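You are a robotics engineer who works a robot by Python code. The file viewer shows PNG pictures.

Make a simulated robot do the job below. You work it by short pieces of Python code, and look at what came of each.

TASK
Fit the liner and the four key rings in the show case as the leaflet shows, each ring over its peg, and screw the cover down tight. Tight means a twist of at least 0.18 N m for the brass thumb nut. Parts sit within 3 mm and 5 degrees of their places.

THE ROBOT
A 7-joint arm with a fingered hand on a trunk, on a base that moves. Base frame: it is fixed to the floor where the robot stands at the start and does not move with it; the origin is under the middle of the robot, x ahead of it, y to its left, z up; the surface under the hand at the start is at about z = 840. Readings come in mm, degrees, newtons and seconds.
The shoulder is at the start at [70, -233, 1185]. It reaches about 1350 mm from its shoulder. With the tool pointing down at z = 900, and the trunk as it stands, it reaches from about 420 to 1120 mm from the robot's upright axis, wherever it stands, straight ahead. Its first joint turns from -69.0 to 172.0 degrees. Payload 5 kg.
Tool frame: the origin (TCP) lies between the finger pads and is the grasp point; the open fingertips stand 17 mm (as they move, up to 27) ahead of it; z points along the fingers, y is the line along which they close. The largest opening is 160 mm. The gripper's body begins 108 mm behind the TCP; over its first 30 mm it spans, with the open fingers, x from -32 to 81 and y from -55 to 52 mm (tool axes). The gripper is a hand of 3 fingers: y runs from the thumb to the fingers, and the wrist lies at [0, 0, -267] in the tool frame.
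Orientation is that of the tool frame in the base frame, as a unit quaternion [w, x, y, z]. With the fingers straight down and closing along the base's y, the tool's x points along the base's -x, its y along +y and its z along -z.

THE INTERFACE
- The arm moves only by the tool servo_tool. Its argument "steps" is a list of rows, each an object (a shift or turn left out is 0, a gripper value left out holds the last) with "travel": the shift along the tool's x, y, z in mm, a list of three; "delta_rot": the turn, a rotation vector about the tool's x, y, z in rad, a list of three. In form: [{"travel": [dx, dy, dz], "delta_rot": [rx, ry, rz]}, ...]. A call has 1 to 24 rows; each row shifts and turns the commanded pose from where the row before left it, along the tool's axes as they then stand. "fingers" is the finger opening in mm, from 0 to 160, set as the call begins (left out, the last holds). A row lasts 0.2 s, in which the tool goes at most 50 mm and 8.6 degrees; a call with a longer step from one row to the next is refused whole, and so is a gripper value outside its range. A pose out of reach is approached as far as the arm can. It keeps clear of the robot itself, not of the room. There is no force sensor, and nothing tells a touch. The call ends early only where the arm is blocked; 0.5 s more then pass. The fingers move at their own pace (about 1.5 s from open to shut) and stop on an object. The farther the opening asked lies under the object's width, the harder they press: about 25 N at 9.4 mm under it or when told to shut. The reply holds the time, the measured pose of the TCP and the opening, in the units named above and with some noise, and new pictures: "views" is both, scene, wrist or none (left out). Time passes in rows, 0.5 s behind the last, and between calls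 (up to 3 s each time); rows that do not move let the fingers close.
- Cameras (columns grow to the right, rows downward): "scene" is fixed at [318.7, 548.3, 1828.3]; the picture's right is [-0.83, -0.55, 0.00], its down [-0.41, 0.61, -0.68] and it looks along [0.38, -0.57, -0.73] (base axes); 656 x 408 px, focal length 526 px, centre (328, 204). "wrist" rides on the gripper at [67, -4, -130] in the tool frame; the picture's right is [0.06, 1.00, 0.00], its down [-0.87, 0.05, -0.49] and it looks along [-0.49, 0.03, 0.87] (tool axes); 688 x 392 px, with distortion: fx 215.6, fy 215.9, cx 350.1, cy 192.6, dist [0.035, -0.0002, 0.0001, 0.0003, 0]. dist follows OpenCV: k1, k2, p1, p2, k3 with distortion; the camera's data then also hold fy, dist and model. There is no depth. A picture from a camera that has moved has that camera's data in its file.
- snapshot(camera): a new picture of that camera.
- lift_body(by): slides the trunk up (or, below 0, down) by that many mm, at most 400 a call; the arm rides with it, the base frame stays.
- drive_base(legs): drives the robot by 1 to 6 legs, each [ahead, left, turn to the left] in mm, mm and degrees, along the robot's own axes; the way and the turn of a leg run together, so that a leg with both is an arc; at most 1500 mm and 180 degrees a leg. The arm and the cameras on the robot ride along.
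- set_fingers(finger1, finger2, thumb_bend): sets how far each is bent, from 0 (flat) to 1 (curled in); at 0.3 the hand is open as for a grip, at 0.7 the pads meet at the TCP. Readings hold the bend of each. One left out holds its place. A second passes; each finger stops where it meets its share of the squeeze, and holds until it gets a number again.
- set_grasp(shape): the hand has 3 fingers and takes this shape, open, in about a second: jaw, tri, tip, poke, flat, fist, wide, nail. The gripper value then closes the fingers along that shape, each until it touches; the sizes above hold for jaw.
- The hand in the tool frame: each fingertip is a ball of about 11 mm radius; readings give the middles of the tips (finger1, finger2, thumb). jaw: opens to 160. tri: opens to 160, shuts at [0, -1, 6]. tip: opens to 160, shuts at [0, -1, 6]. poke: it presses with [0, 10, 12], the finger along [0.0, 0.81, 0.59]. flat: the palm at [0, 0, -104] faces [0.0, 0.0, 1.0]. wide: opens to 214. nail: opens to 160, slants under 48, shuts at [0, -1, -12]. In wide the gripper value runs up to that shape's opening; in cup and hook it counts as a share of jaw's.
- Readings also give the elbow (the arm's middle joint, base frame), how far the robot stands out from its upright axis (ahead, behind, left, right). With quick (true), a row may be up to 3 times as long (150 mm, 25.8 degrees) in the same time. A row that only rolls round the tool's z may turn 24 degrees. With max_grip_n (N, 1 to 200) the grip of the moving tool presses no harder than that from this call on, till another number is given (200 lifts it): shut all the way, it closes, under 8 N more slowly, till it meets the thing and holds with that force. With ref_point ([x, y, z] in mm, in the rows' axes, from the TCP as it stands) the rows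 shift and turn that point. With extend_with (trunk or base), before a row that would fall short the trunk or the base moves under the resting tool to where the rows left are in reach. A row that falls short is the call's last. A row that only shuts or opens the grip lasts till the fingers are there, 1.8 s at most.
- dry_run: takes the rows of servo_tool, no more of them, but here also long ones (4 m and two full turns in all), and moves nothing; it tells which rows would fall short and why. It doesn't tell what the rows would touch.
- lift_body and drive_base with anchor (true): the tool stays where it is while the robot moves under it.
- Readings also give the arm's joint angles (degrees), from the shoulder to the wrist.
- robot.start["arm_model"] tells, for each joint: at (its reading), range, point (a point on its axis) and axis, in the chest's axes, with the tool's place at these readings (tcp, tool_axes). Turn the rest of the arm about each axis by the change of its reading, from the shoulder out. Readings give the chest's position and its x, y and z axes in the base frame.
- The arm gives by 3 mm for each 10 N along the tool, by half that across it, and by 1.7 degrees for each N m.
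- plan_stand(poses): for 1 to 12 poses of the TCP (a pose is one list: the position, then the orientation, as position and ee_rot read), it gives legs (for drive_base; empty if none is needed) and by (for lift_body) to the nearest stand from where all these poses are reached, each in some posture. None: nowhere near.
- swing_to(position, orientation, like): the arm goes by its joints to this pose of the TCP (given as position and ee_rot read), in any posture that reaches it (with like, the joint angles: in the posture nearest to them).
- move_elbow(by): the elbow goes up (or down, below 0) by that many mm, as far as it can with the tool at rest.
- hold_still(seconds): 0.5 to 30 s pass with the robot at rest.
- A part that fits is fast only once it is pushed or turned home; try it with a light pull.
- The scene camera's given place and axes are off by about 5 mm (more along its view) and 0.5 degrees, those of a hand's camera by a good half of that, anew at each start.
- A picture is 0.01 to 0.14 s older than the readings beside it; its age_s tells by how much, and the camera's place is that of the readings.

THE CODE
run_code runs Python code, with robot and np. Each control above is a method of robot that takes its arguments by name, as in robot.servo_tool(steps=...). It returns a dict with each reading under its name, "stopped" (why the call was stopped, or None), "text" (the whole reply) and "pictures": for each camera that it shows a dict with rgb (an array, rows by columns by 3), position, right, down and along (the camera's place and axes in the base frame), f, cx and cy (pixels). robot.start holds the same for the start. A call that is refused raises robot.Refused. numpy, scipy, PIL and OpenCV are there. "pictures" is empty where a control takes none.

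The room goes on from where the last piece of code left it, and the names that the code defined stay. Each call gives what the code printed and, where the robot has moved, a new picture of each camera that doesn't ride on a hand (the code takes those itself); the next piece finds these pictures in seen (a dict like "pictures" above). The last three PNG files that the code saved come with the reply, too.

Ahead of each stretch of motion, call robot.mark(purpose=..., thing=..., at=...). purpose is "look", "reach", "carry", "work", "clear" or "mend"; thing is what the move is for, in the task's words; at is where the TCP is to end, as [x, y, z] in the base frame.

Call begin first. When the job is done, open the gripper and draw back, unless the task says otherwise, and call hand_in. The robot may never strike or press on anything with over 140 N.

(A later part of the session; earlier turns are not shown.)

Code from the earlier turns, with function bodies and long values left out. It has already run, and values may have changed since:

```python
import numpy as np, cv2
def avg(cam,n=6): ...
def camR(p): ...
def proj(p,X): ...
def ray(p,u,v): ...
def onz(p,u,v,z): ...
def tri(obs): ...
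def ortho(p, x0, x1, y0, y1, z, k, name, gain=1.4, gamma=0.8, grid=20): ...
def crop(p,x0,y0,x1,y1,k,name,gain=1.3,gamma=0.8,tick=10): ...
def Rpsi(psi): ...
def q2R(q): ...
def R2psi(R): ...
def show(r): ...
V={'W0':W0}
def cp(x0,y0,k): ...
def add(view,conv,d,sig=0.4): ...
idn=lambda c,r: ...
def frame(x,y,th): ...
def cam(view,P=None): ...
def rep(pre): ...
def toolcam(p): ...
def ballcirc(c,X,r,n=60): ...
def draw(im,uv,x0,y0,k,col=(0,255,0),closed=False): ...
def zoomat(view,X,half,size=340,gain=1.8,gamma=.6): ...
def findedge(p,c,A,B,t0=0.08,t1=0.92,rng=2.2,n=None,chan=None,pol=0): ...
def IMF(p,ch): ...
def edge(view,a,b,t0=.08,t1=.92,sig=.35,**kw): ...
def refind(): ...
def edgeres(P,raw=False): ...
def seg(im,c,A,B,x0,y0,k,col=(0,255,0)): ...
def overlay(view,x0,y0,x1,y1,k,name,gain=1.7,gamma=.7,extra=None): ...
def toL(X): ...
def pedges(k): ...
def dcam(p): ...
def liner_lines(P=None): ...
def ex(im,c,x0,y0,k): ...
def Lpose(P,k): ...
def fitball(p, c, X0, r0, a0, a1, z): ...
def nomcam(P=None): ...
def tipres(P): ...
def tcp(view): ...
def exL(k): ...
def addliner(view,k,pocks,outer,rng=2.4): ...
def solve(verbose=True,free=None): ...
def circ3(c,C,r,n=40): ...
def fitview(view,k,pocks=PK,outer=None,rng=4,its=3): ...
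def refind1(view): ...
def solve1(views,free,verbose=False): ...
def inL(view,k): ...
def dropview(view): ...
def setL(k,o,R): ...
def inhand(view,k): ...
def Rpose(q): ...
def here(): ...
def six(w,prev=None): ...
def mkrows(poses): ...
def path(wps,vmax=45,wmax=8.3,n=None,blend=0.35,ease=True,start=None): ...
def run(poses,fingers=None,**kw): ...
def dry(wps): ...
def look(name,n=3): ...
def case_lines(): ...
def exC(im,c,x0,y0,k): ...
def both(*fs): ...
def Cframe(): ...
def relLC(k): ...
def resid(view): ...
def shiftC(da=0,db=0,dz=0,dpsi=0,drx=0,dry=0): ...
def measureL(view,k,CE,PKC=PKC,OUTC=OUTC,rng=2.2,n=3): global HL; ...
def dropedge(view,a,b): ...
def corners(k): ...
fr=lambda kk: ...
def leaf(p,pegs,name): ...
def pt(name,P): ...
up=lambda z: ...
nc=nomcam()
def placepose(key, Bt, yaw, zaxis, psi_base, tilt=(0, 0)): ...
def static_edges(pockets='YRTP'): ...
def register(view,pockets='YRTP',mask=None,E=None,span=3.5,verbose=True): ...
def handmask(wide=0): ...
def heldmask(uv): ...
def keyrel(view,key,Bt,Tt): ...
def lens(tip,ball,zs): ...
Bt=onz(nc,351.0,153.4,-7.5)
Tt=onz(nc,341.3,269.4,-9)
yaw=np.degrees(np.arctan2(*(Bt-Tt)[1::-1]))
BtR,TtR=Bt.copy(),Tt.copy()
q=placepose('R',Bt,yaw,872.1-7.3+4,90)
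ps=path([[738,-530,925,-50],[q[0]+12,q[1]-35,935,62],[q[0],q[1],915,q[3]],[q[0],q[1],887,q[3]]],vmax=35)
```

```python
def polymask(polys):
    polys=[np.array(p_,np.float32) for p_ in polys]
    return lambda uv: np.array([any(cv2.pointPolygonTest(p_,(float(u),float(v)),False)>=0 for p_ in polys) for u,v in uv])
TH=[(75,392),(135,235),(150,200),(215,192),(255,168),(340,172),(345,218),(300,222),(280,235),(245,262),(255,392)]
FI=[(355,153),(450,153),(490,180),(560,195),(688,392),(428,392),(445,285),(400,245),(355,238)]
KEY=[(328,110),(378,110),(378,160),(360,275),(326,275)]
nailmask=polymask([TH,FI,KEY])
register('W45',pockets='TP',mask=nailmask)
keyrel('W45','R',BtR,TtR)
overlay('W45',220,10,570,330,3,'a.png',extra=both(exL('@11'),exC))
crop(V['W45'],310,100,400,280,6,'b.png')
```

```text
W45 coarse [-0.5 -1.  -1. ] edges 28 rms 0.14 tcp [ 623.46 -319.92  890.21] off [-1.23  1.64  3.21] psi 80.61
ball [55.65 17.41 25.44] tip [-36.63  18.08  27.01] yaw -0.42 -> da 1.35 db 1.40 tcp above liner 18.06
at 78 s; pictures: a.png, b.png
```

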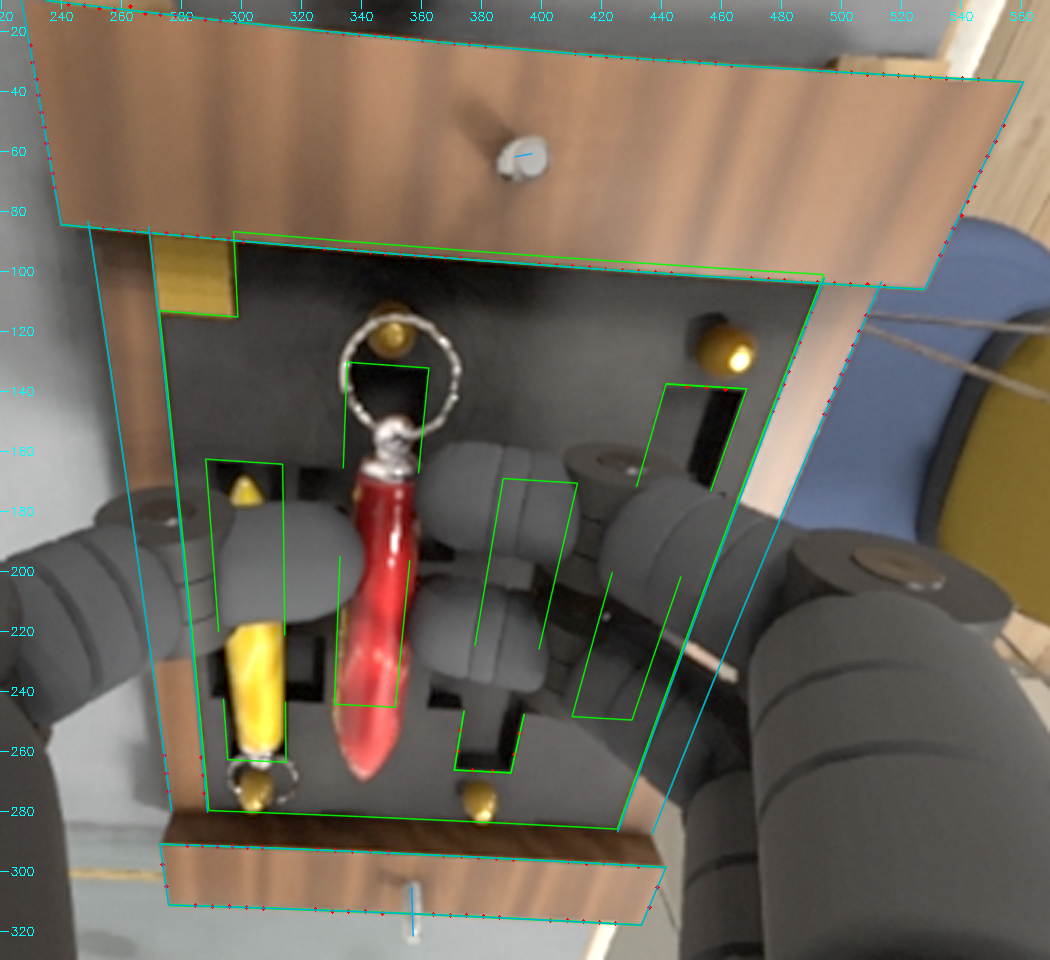

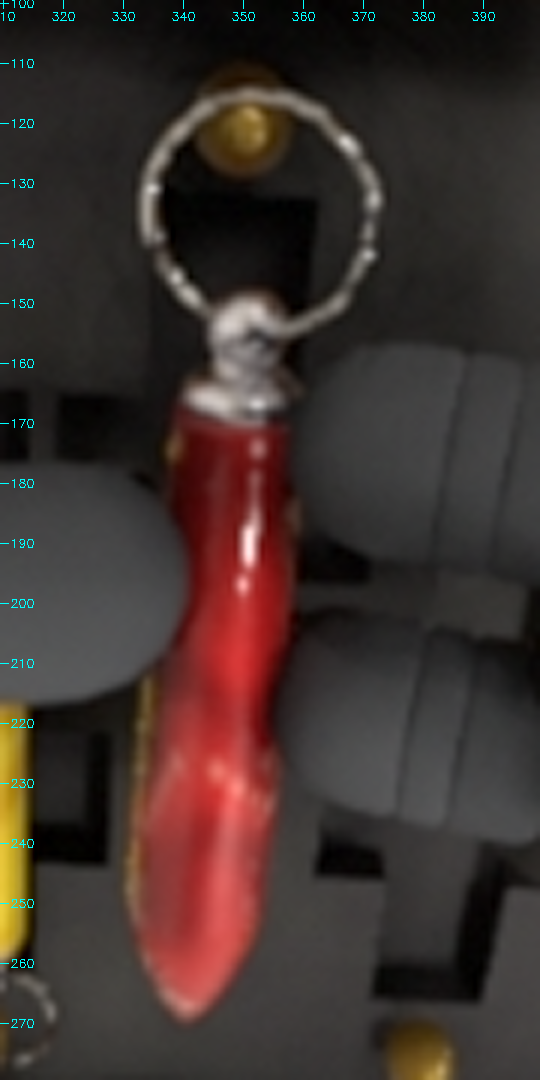

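```python
BtR=onz(nc,350.6,153.5,-7.5); TtR=onz(nc,340.6,269.0,-9)
da,db,dp=keyrel('W45','R',BtR,TtR)
q=shiftC(da,db,-14.5,dp)
q1=shiftC(da,db,-5,dp)
r=run(path([q1,q],vmax=7,n=3))
look('W46'); register('W46',pockets='TP',mask=nailmask); keyrel('W46','R',BtR,TtR)
overlay('W46',220,10,570,330,3,'a.png',extra=both(exL('@11'),exC))
crop(V['W46'],310,100,400,280,6,'b.png')
```

```text
ball [55.58 17.63 25.44] tip [-36.23  18.64  27.01] yaw -0.63 -> da 1.42 db 1.09 tcp above liner 18.06
t 79.2 pos [623.5, -321.2, 876.1] psi 81.33 tilt [-0.32  0.02] cmd [ 625.52 -323.14  872.5 ] 81.62 w 8.4 stop None
   tips [[14.8, 13.7, -12.3], [-15.1, 12.3, -11.3], [0.7, -17.8, -12.3]] q [125.5, 50.6, -130.5, 124.2, -68.6, 11.5, -13.4]
W46 coarse [-1.  1.  0.] edges 29 rms 0.13 tcp [ 624.18 -322.05  875.44] off [-1.34  1.09  2.94] psi 81.42
ball [57.49 19.05 10.64] tip [-34.32  18.76  12.26] yaw 0.18 -> da -0.49 db 0.03 tcp above liner 3.29
at 79 s; pictures: scene, a.png, b.png
```

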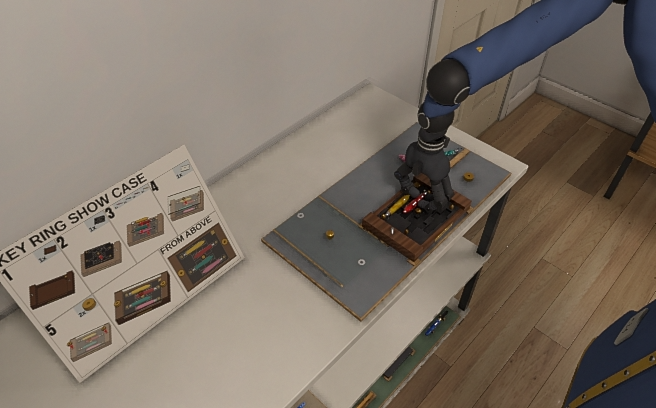

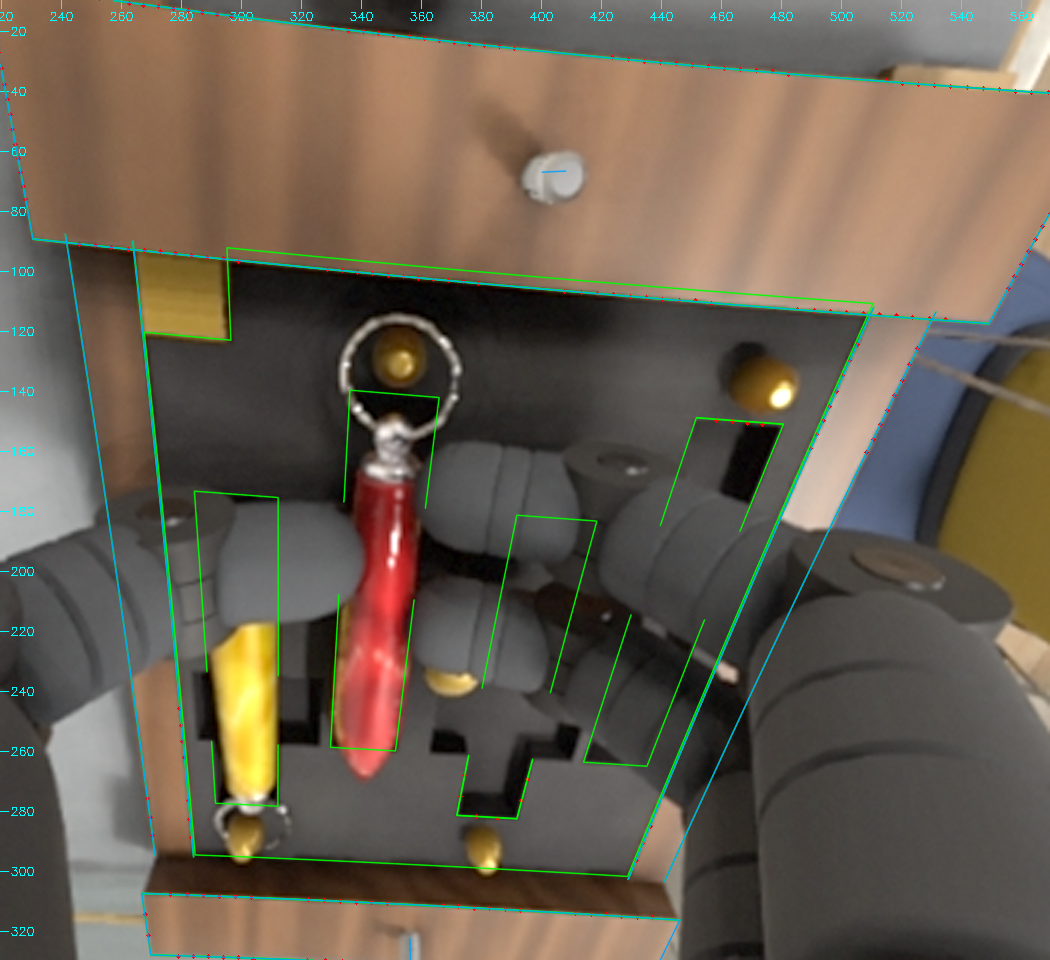

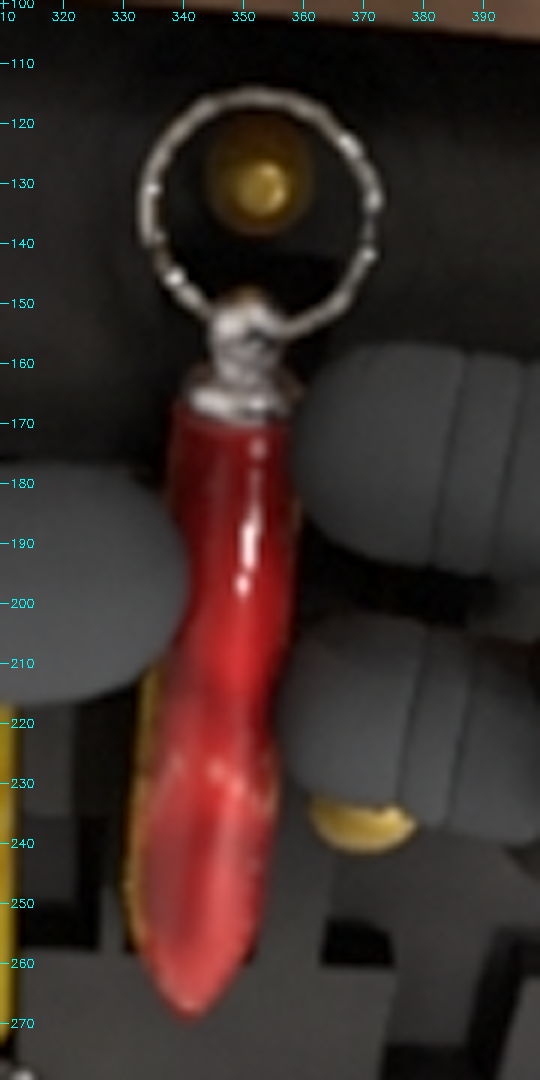

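```python
r=run([shiftC(0,0,-1.5),shiftC(0,0,-2.8)])
robot.mark(purpose='clear',thing='red key ring',at=list(here()[:3]+[0,0,3]))
r=run([here()],fingers=22)
look('W47'); register('W47',pockets='TP',mask=nailmask)
overlay('W47',220,10,570,330,3,'a.png',extra=both(exL('@11'),exC))
crop(V['W47'],310,100,400,280,6,'b.png')
```

```text
t 79.9 pos [623.8, -321.4, 872.6] psi 81.33 tilt [-0.24  0.1 ] cmd [ 625.52 -323.14  869.7 ] 81.62 w 8.4 stop None
   tips [[14.8, 13.7, -12.3], [-15.1, 12.3, -11.3], [0.7, -17.8, -12.3]] q [125.2, 50.7, -130.5, 124.3, -68.4, 11.1, -13.3]
t 81.1 pos [624.2, -321.5, 872.2] psi 81.33 tilt [-0.24  0.1 ] cmd [ 625.52 -323.14  869.7 ] 81.62 w 20.3 stop None
   tips [[15.2, 21.3, -12.6], [-15.5, 21.8, -12.1], [0.4, -23.2, -12.8]] q [125.2, 50.7, -130.5, 124.3, -68.4, 11.1, -13.4]
W47 coarse [-0.5  0.   1. ] edges 27 rms 0.14 tcp [ 623.86 -322.39  871.68] off [-1.66  0.75  1.98] psi 81.42
at 81 s; pictures: scene, a.png, b.png
```

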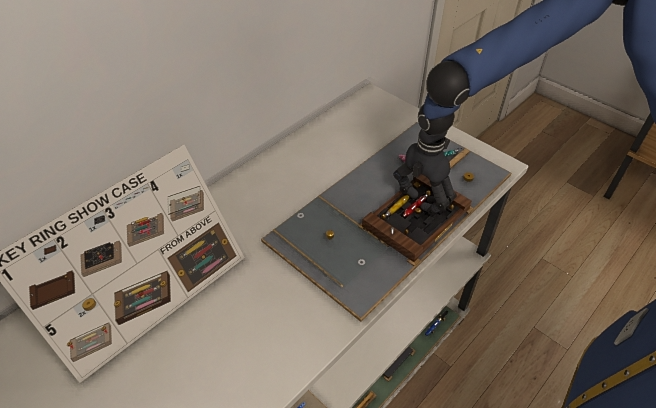

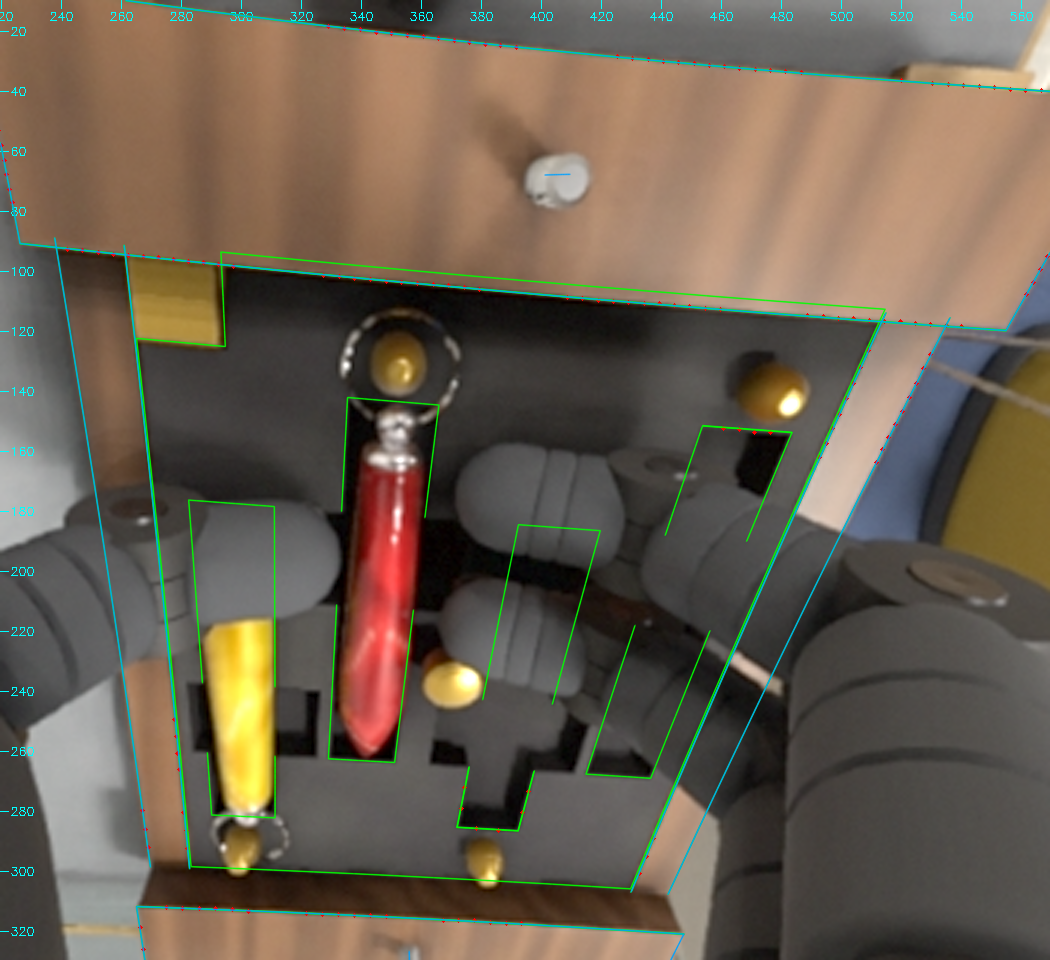

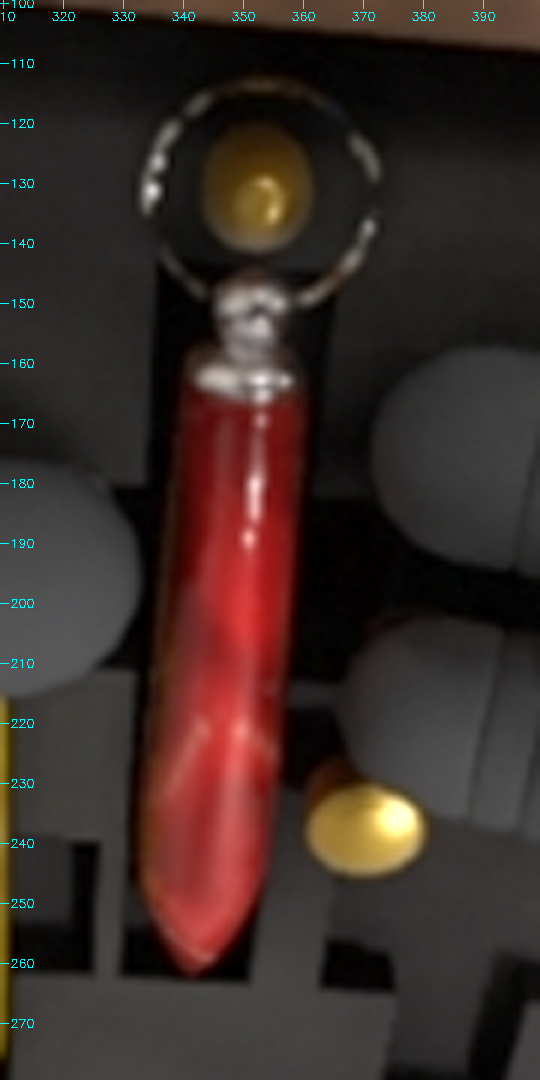

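```python
crop(V['W41'],0,0,688,392,2,'a.png',tick=20)
print(V['W41']['cmd'],tcp('W41')[0])
for n_ in ['W40','W41','W42','W43','W44']: print(n_,V[n_]['cmd'],tcp(n_)[0])
ortho(cam('W41'),560,780,-620,-400,858,4,'b.png',grid=20)
```

```text
[ 744. -545.  895.  -64.    0.    0.] [ 743.59 -546.95  899.31]
W40 [ 666.06 -272.59  891.1   -97.79    0.      0.  ] [ 664.6  -272.71  892.94]
W41 [ 744. -545.  895.  -64.    0.    0.] [ 743.59 -546.95  899.31]
W42 [ 742.6 -544.2  849.5  -63.6    0.     0. ] [ 741.67 -544.17  852.58]
W43 [ 742.6 -544.2  849.5  -63.6    0.     0. ] [ 741.66 -544.16  852.47]
W44 [ 742.6 -544.2  865.5  -63.6    0.     0. ] [ 742.17 -544.67  867.77]
at 81 s; pictures: a.png, b.png
```

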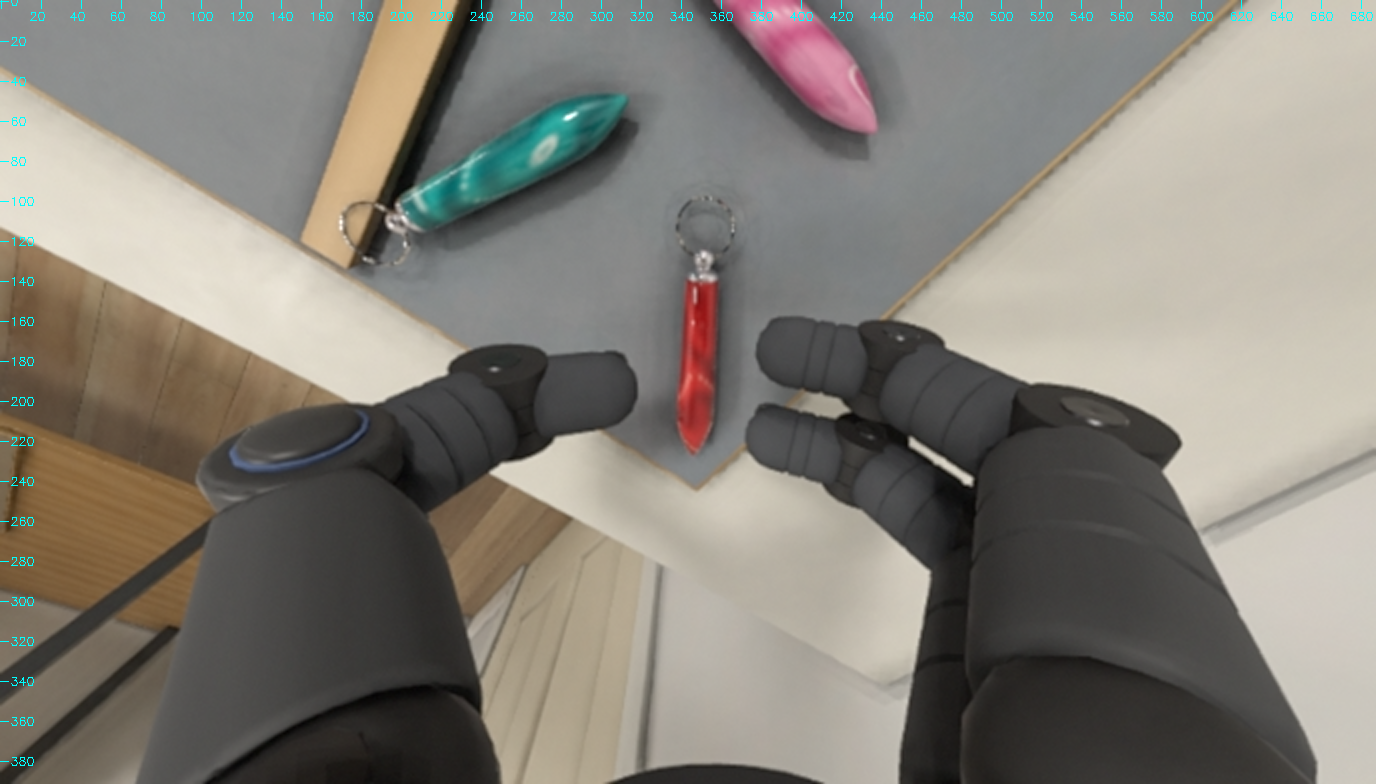

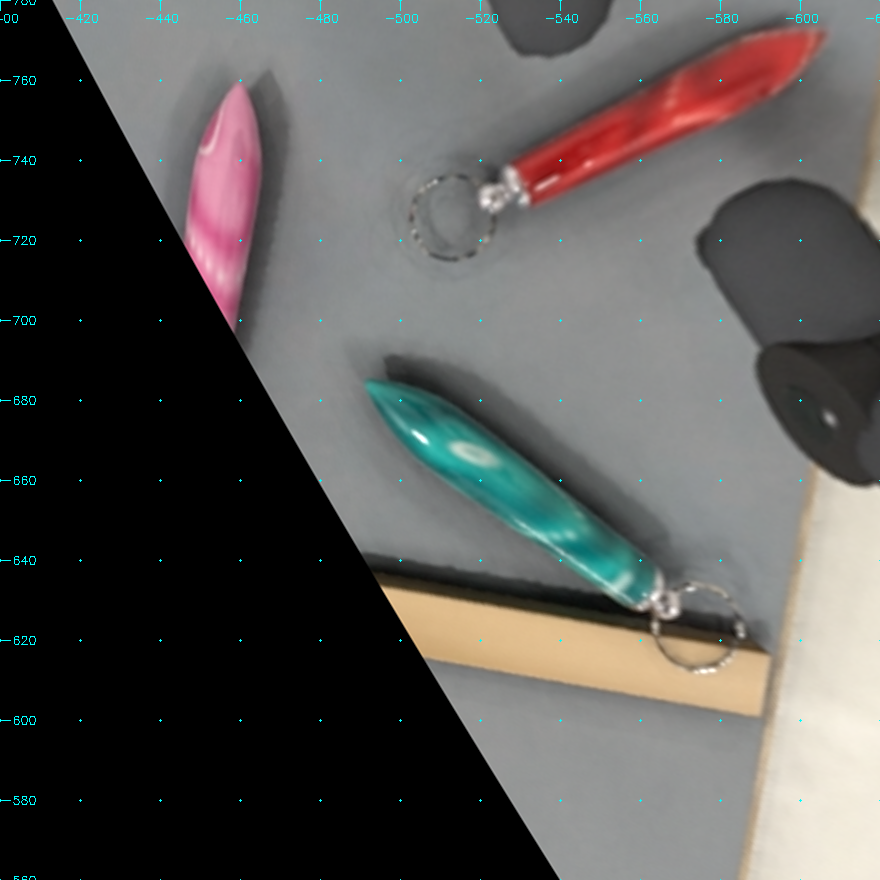

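```python
ims=[]
crop(V['W41'],140,70,230,150,10,'a.png')
crop(V['W42'],60,70,220,190,6,'b.png')
crop(V['W44'],60,70,220,190,6,'c.png')
```

```text
at 81 s; pictures: a.png, b.png, c.png
```

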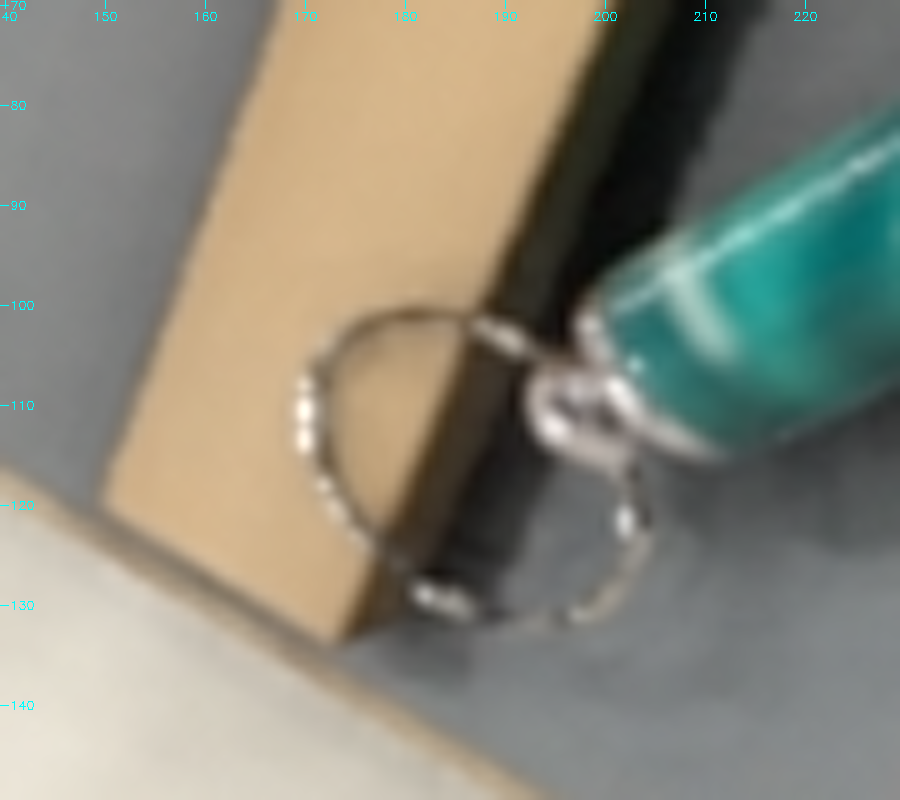

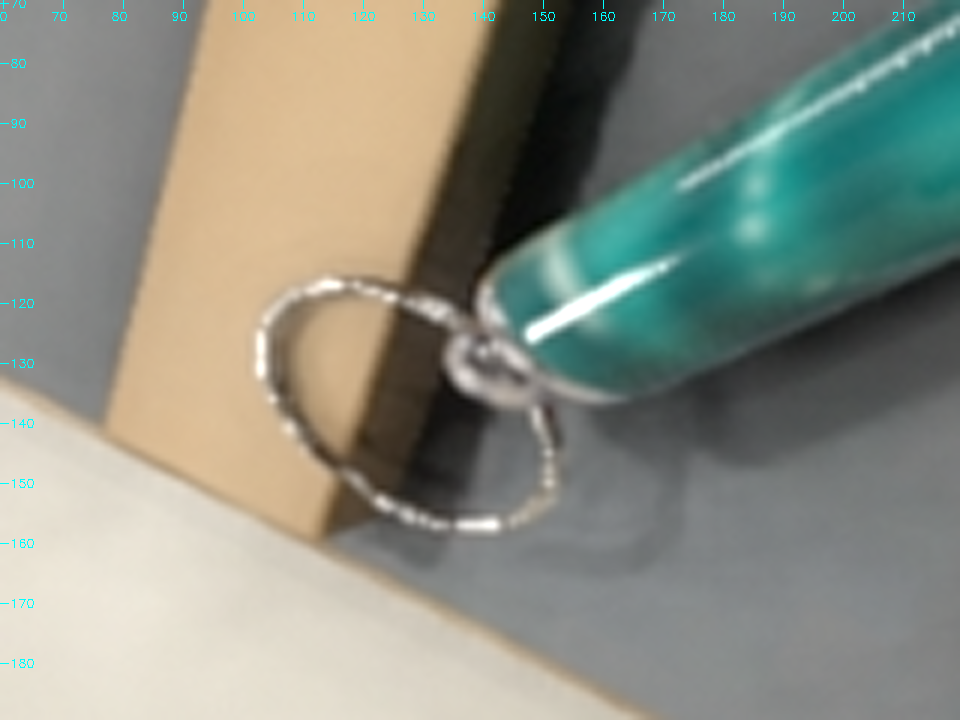

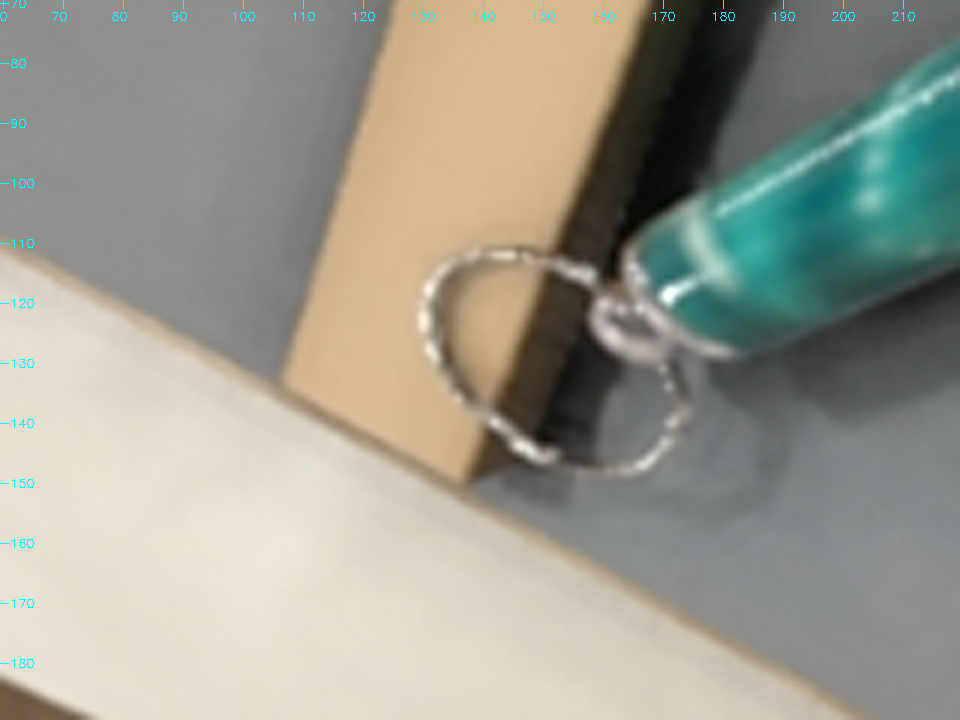

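```python
A=cp(140,70,10); B_=cp(60,70,6)
c41,c42,c44=cam('W41'),cam('W42'),cam('W44')
crop(V['W41'],280,20,340,80,10,'a.png')
crop(V['W42'],250,0,340,90,8,'b.png')
```

```text
at 81 s; pictures: a.png, b.png
```

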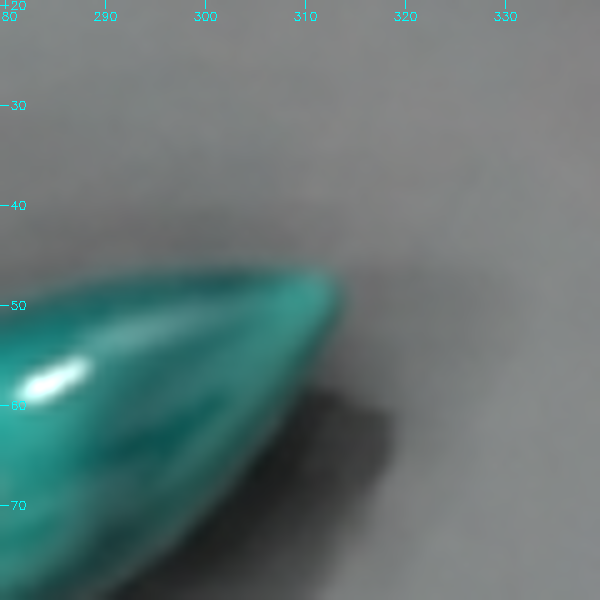

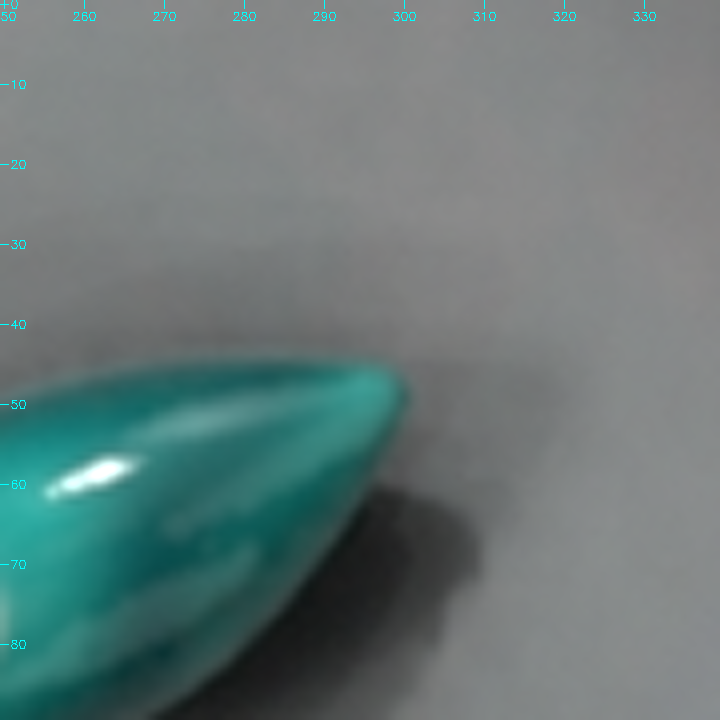

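```python
print('top corner',tri([(c41,*A(338,643)),(c42,*B_(323,543)),(c44,*B_(466,484))]))
print('near corner',tri([(c41,*A(100,508)),(c42,*B_(104,430)),(c44,*B_(282,381))]))
print('bottom corner',tri([(c41,*A(398,620)),(c42,*B_(390,516)),(c44,*B_(522,458))]))
print('ball',tri([(c41,*A(580,415)),(c42,*B_(492,367)),(c44,*B_(635,325))]))
print('tip',tri([(c41,313.3,47.8),(c42,299.8,47)]))
for z in (851,852,853): 
    Pb=onz(c42,*B_(390,516),z); 
    # height of vertical edge
    d=ray(c42,*B_(323,543)); o_=c42['position']; t=((Pb-o_)[:2]@d[:2])/(d[:2]@d[:2]); print(z,Pb,o_+t*d)
# strip top edge line
for z in (856,857,858):
    print(z,onz(c41,*A(338,643),z),onz(c41,*A(603,0),z),onz(c41,227.5,0,z))
```

```text
top corner (array([ 619.08, -589.65,  862.47]), [array([0.27, 0.24]), array([-0.14, -0.22]), array([-0.25, -0.08])])
near corner (array([ 602.65, -588.28,  860.97]), [array([-0.08, -0.33]), array([0.72, 0.12]), array([-0.48,  0.27])])
bottom corner (array([ 618.23, -590.18,  854.7 ]), [array([0.28, 0.01]), array([ 0.15, -0.48]), array([-0.49,  0.43])])
ball (array([ 632.27, -563.18,  865.22]), [array([ 0.2 , -0.05]), array([0.79, 0.24]), array([-0.92, -0.16])])
tip (array([ 686.31, -491.1 ,  869.81]), [array([-0.  , -0.05]), array([0.01, 0.08])])
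851 [ 615.47 -593.65  851.  ] [ 615.63 -593.79  857.92]
852 [ 616.2  -592.81  852.  ] [ 616.36 -592.95  858.87]
853 [ 616.93 -591.97  853.  ] [ 617.09 -592.11  859.81]
856 [ 615.23 -593.55  856.  ] [ 624.32 -539.76  856.  ] [ 632.   -495.63  856.  ]
857 [ 615.79 -592.93  857.  ] [ 624.84 -539.46  857.  ] [ 632.47 -495.6   857.  ]
858 [ 616.36 -592.31  858.  ] [ 625.35 -539.17  858.  ] [ 632.94 -495.57  858.  ]
at 81 s; pictures: none, as the robot has not moved
```

```python
for c_,bp,tp in((c41,A(580,415),(313.3,47.8)),(c42,B_(492,367),(299.8,47))):
    Bw=onz(c_,*bp,859.7); Tw=onz(c_,*tp,859.5); d=Bw-Tw; print(Bw,Tw,np.linalg.norm(d),np.degrees(np.arctan2(d[1],d[0])))
Bw=onz(c41,*A(580,415),859.7); Tw=onz(c41,313.3,47.8,859.5); d=(Tw-Bw)/np.linalg.norm(Tw-Bw)
psiT=np.degrees(np.arctan2(d[1],d[0]))-180; G=Bw+d*36; print(psiT,G)
print(Rpose(np.r_[0,0,0,psiT,5,0]))
```

```text
[ 629.43 -565.83  859.7 ] [ 684.72 -491.19  859.5 ] 92.88266763089702 -126.52612320334208
[ 628.2  -566.96  859.7 ] [ 684.24 -491.39  859.5 ] 94.08058380418441 -126.56121005947924
-126.52612320334208 [ 650.86 -536.9   859.62]
[[ 0.6   0.8  -0.07]
 [ 0.8  -0.59  0.05]
 [ 0.   -0.09 -1.  ]]
at 81 s; pictures: none, as the robot has not moved
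```

```python
qT=np.r_[0,0,0,psiT,5,0]; qT[:3]=G-Rpose(qT)@[0,-1.9,-5.4]; print(qT)
h=here()
wps=[h+[0,0,22,0,0,0],h+[5,-25,62,-25,0,0],[qT[0]-5,qT[1]+25,930,psiT+25,4,0],[qT[0],qT[1],884,psiT,5,0]]
dry(wps)
ps=path(wps,vmax=35); print(len(ps)); print(ps[:8].round(1))
```

```text
[ 652.   -537.75  854.08 -126.53    5.      0.  ]
every row is in reach
27
[[ 625.6 -323.4  886.9   81.3    0.     0. ]
 [ 627.2 -331.5  905.1   73.2    0.     0. ]
 [ 628.8 -339.7  918.1   65.1    0.     0. ]
 [ 630.  -348.   924.3   56.9    0.1    0. ]
 [ 631.1 -356.4  927.2   48.8    0.3    0. ]
 [ 632.  -364.9  928.9   40.6    0.4    0. ]
 [ 632.9 -373.3  929.9   32.5    0.6    0. ]
 [ 633.8 -381.8  930.6   24.3    0.8    0. ]]
at 81 s; pictures: scene
```

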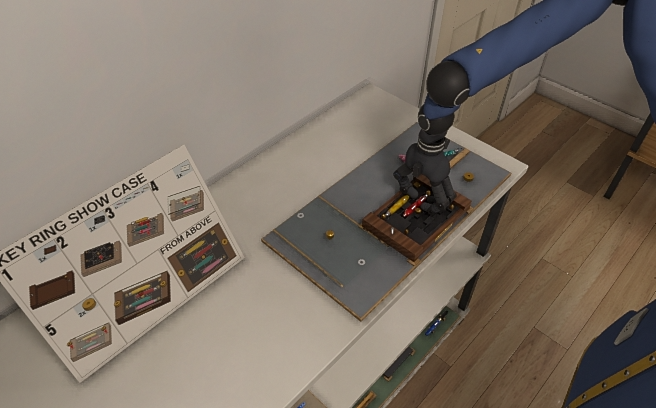

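```python
robot.mark(purpose='clear',thing='red key ring',at=[float(v) for v in ps[2][:3]])
r=run([h+[0,0,7,0,0,0]]+list(ps[:3]))
robot.mark(purpose='reach',thing='teal key ring',at=[float(v) for v in qT[:3]])
r=run(ps[3:],fingers=25)
look('W48'); crop(V['W48'],200,60,500,340,3,'a.png')
```

```text
t 82.6 pos [628.1, -337.8, 920.2] psi 64.84 tilt [-0.1  -0.06] cmd [ 628.82 -339.68  918.1 ] 65.09 w 20.3 stop None
   tips [[15.2, 21.3, -12.6], [-15.5, 21.8, -12.1], [0.4, -23.2, -12.8]] q [129.1, 52.2, -129.0, 123.4, -72.3, 15.3, 0.8]
t 87.7 pos [650.9, -535.2, 884.6] psi -126.72 tilt [-3.95  2.76] cmd [ 652.   -537.75  884.  ] -126.53 w 24.5 stop None
   tips [[14.8, 23.2, -12.1], [-14.8, 22.5, -12.5], [0.0, -24.8, -13.0]] q [128.4, 64.9, -133.5, 106.8, -79.7, 16.6, 163.5]
at 88 s; pictures: scene, a.png
```

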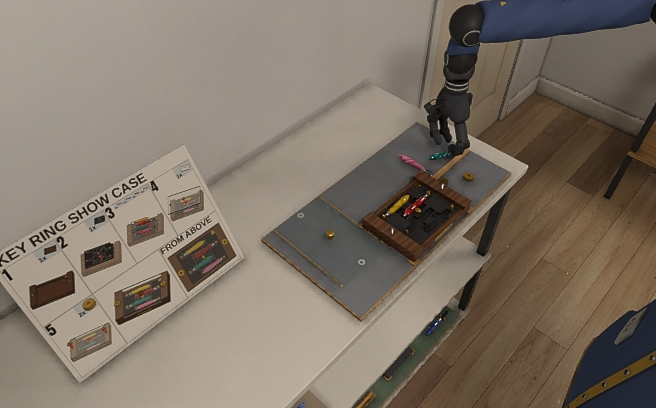

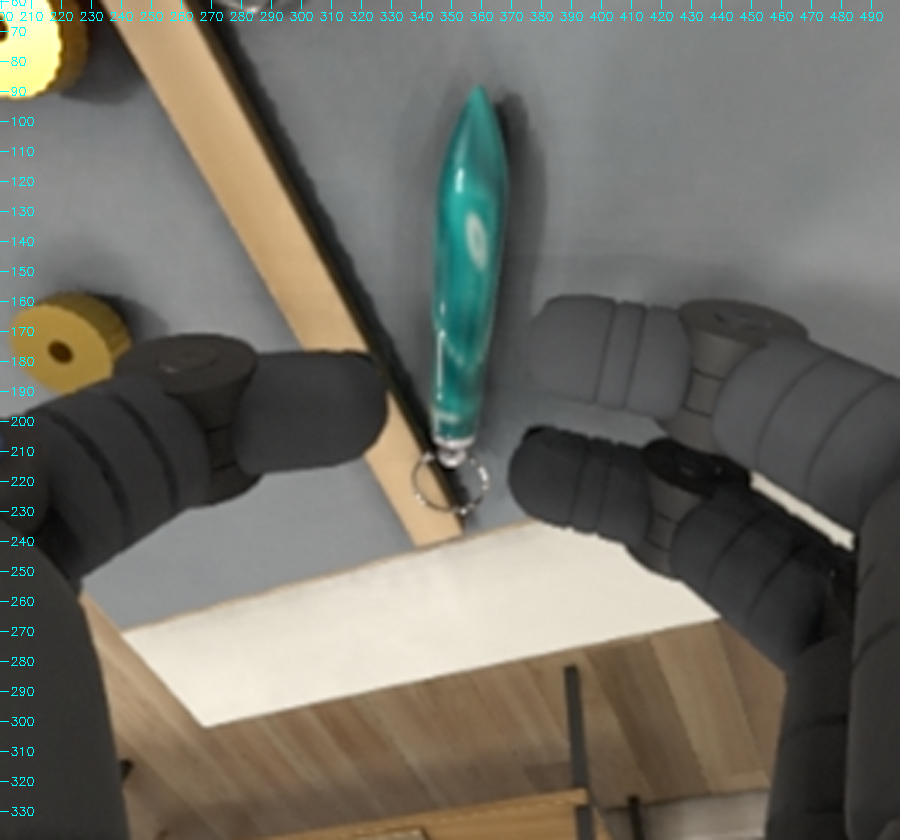

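```python
crop(V['W48'],325,80,385,250,6,'a.png')
crop(V['W48'],0,0,688,392,2,'b.png',tick=20)
print(tcp('W48'))
```

```text
(array([ 650.12, -537.16,  885.35]), array([[ 0.6 ,  0.8 , -0.07],
       [ 0.8 , -0.6 ,  0.05],
       [-0.  , -0.09, -1.  ]]))
at 88 s; pictures: a.png, b.png
```

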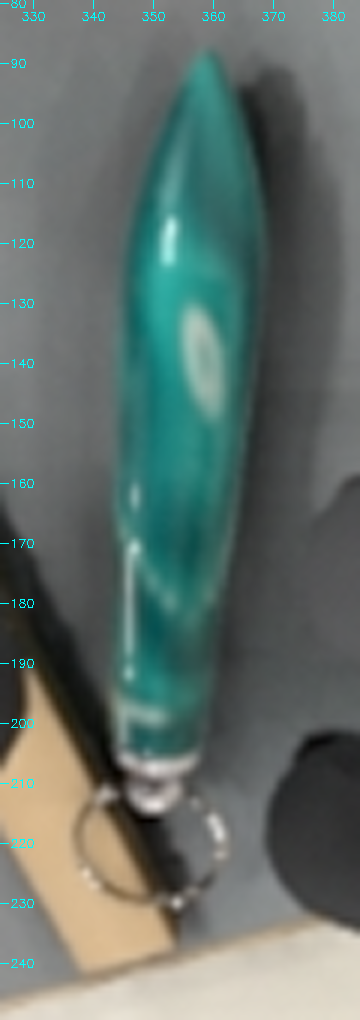

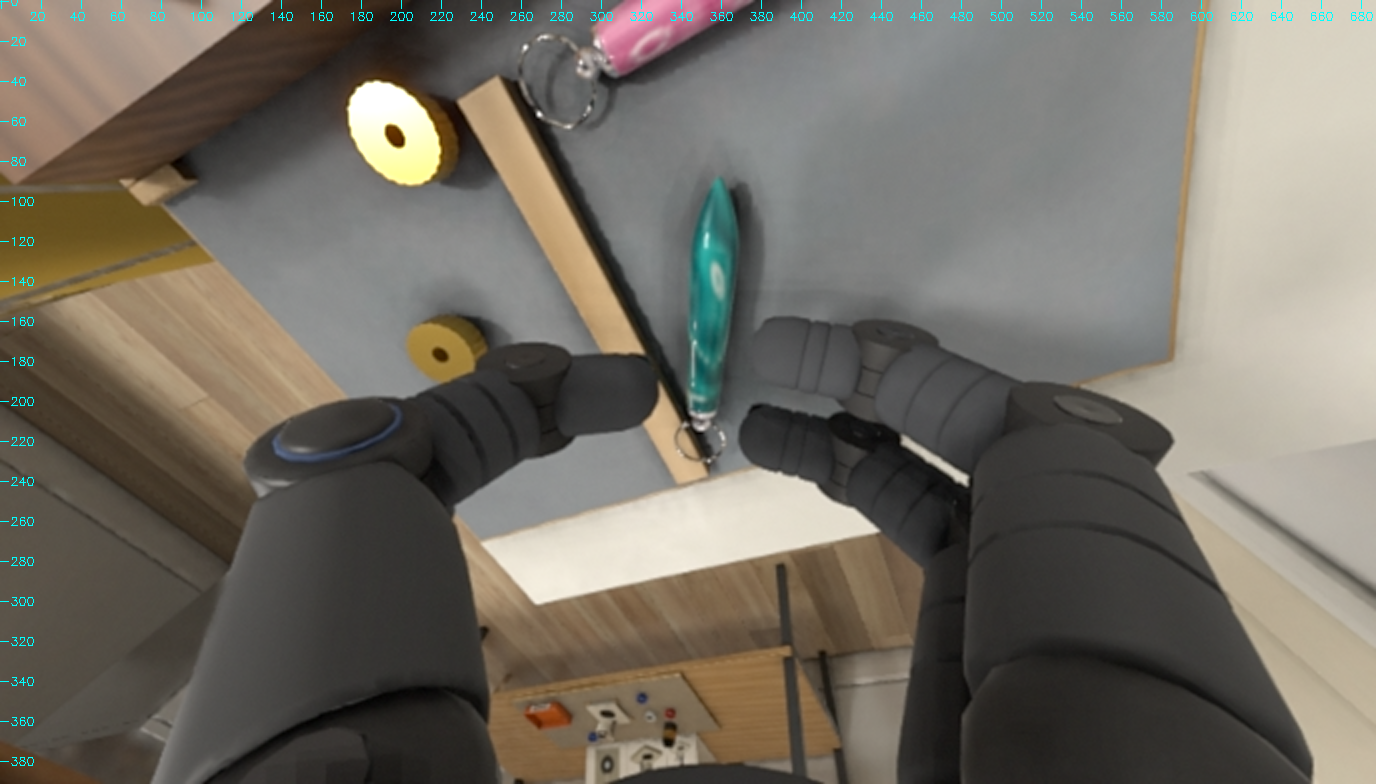

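```python
c48=cam('W48')
tipT=(359.0,87.5); ballT=(349.9,211.2)
print('ball',tri([(c41,*A(580,415)),(c48,*ballT)]))
print('tip',tri([(c41,313.3,47.8),(c48,*tipT)]))
print('strip top corner',tri([(c41,*A(338,643)),(c48,353.6,237.8)]))
print('strip near corner',tri([(c41,*A(100,508)),(c48,338.2,242.0)]))
p_,R_=tcp('W48')
for z in (858,859,860,861):
    Bw=onz(c48,*ballT,z); Tw=onz(c48,*tipT,z); d=Tw-Bw; print(z,Bw,Tw,np.linalg.norm(d),np.degrees(np.arctan2(d[1],d[0]))-180)
```

```text
ball (array([ 622.35, -572.37,  846.72]), [array([-1.11,  0.18]), array([ 0.27, -0.76])])
tip (array([ 681.65, -491.53,  840.16]), [array([-0.19,  0.29]), array([-0.1 , -0.34])])
strip top corner (array([ 610.17, -598.51,  849.18]), [array([-1.82,  0.08]), array([ 0.56, -1.03])])
strip near corner (array([ 590.79, -599.04,  844.49]), [array([-1.6 , -0.02]), array([ 0.47, -0.79])])
858 [ 626.71 -567.03  858.  ] [ 682.94 -491.3   858.  ] 94.31822136695793 -126.59787491891603
859 [ 627.15 -566.5   859.  ] [ 683.01 -491.28  859.  ] 93.69587187427508 -126.5978749189161
860 [ 627.6  -565.98  860.  ] [ 683.09 -491.25  860.  ] 93.07352238159228 -126.59787491891615
861 [ 628.04 -565.45  861.  ] [ 683.16 -491.23  861.  ] 92.45117288890951 -126.59787491891609
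at 88 s; pictures: none, as the robot has not moved
```

```python
Bw=onz(c48,*ballT,860.4); Tw=onz(c48,*tipT,860.4); d=(Tw-Bw)/np.linalg.norm(Tw-Bw); G=Bw+36*d
tgt=G-R_@[0,-2.6,-5.2]; dl=tgt-p_; print(tgt,dl)
h=here(); q=h+np.r_[dl,0,0,0]
r=run(path([h+np.r_[dl[:2],-14,0,0,0],q],vmax=10,n=4))
look('W49'); crop(V['W49'],270,90,430,280,5,'a.png'); print(tcp('W49')[0])
```

```text
[ 650.95 -538.15  854.99] [  0.83  -0.99 -30.36]
t 89.0 pos [651.2, -538.4, 855.7] psi -126.47 tilt [-4.05  2.7 ] cmd [ 652.83 -538.73  853.64] -126.53 w 24.5 stop None
   tips [[14.8, 23.2, -12.1], [-14.8, 22.5, -12.5], [0.0, -24.8, -13.0]] q [125.6, 65.3, -133.5, 106.5, -77.7, 14.8, 163.2]
[ 651.89 -539.84  856.13]
at 89 s; pictures: scene, a.png
```

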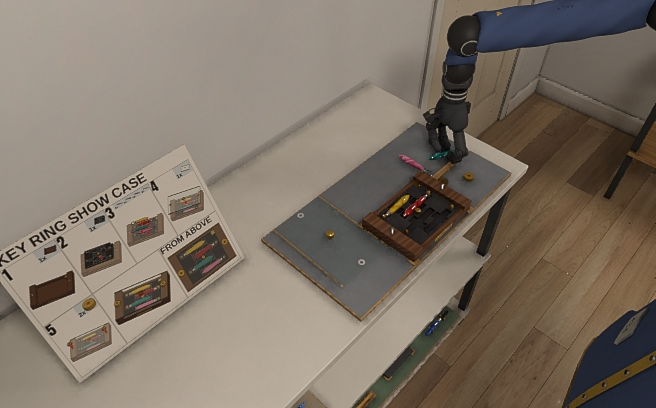

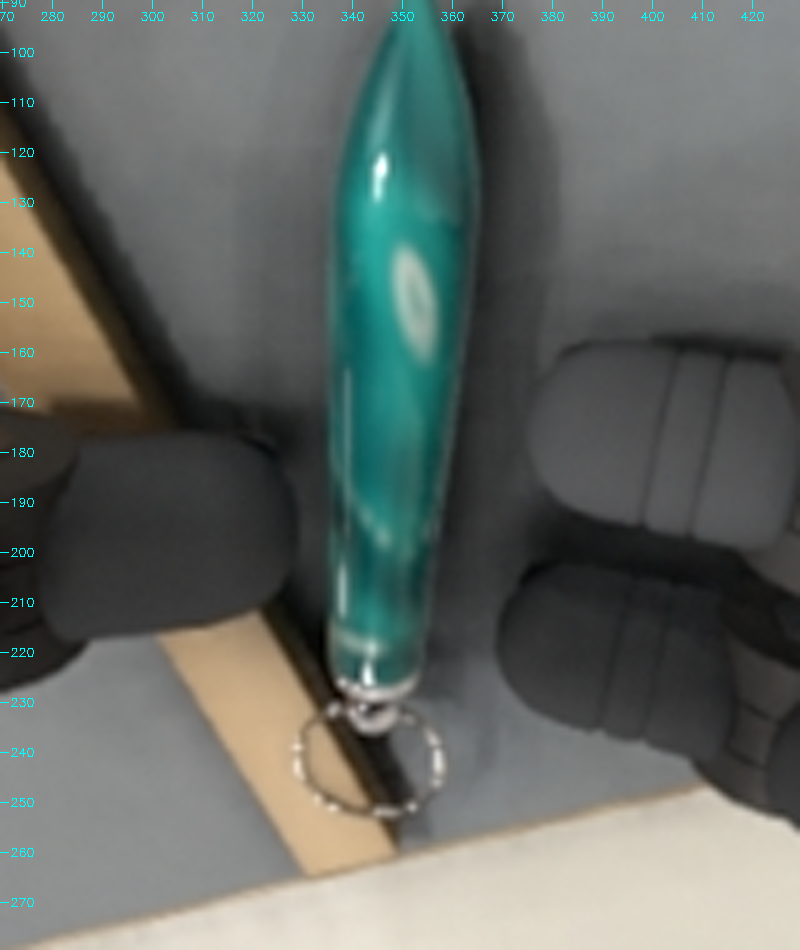

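```python
crop(V['W49'],335,70,375,110,12,'a.png')
lens((353.2,79.5),(343.9,232.6),[-7,-6,-5,-4,-3,-2])
```

```text
-7 [61.8  -3.19 -7.  ] [-32.57  -3.09  -7.  ] 94.37 yaw 179.94
-6 [61.76 -3.17 -6.  ] [-33.41  -3.07  -6.  ] 95.18 yaw 179.94
-5 [61.73 -3.15 -5.  ] [-34.25  -3.05  -5.  ] 95.98 yaw 179.94
-4 [61.69 -3.14 -4.  ] [-35.09  -3.04  -4.  ] 96.79 yaw 179.94
-3 [61.66 -3.12 -3.  ] [-35.93  -3.02  -3.  ] 97.59 yaw 179.94
-2 [61.62 -3.11 -2.  ] [-36.77  -3.01  -2.  ] 98.39 yaw 179.94
at 89 s; pictures: a.png
```

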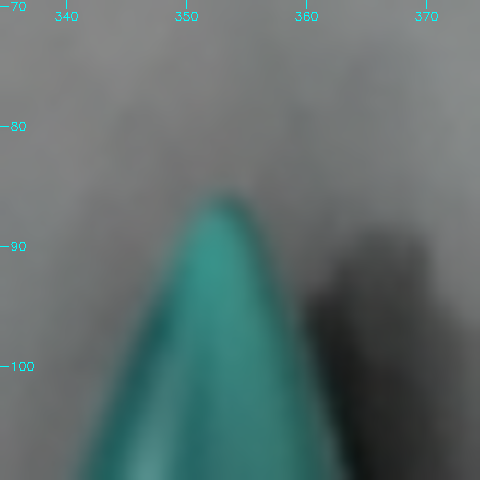

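```python
lens((353.2,85.7),(343.9,232.6),[-7,-6,-5,-4,-3,-2])
```

```text
-7 [59.18 -3.   -7.  ] [-32.57  -3.09  -7.  ] 91.76 yaw -179.95
-6 [59.12 -2.98 -6.  ] [-33.41  -3.07  -6.  ] 92.54 yaw -179.95
-5 [59.07 -2.97 -5.  ] [-34.25  -3.05  -5.  ] 93.32 yaw -179.95
-4 [59.01 -2.95 -4.  ] [-35.09  -3.04  -4.  ] 94.10 yaw -179.95
-3 [58.95 -2.93 -3.  ] [-35.93  -3.02  -3.  ] 94.88 yaw -179.95
-2 [58.89 -2.92 -2.  ] [-36.77  -3.01  -2.  ] 95.67 yaw -179.95
at 89 s; pictures: none, as the robot has not moved
```

```python
r=run([here()],fingers=0,max_grip_n=5)
look('W50'); crop(V['W50'],270,70,430,280,5,'a.png')
```

```text
t 90.3 pos [651.3, -538.2, 856.2] psi -126.47 tilt [-4.05  2.7 ] cmd [ 652.83 -538.73  853.64] -126.53 w 8.3 stop None
   tips [[15.4, 13.3, -11.6], [-15.1, 12.1, -11.3], [0.0, -16.5, -13.6]] q [125.7, 65.4, -133.5, 106.5, -77.6, 14.8, 163.2]
at 90 s; pictures: scene, a.png
```

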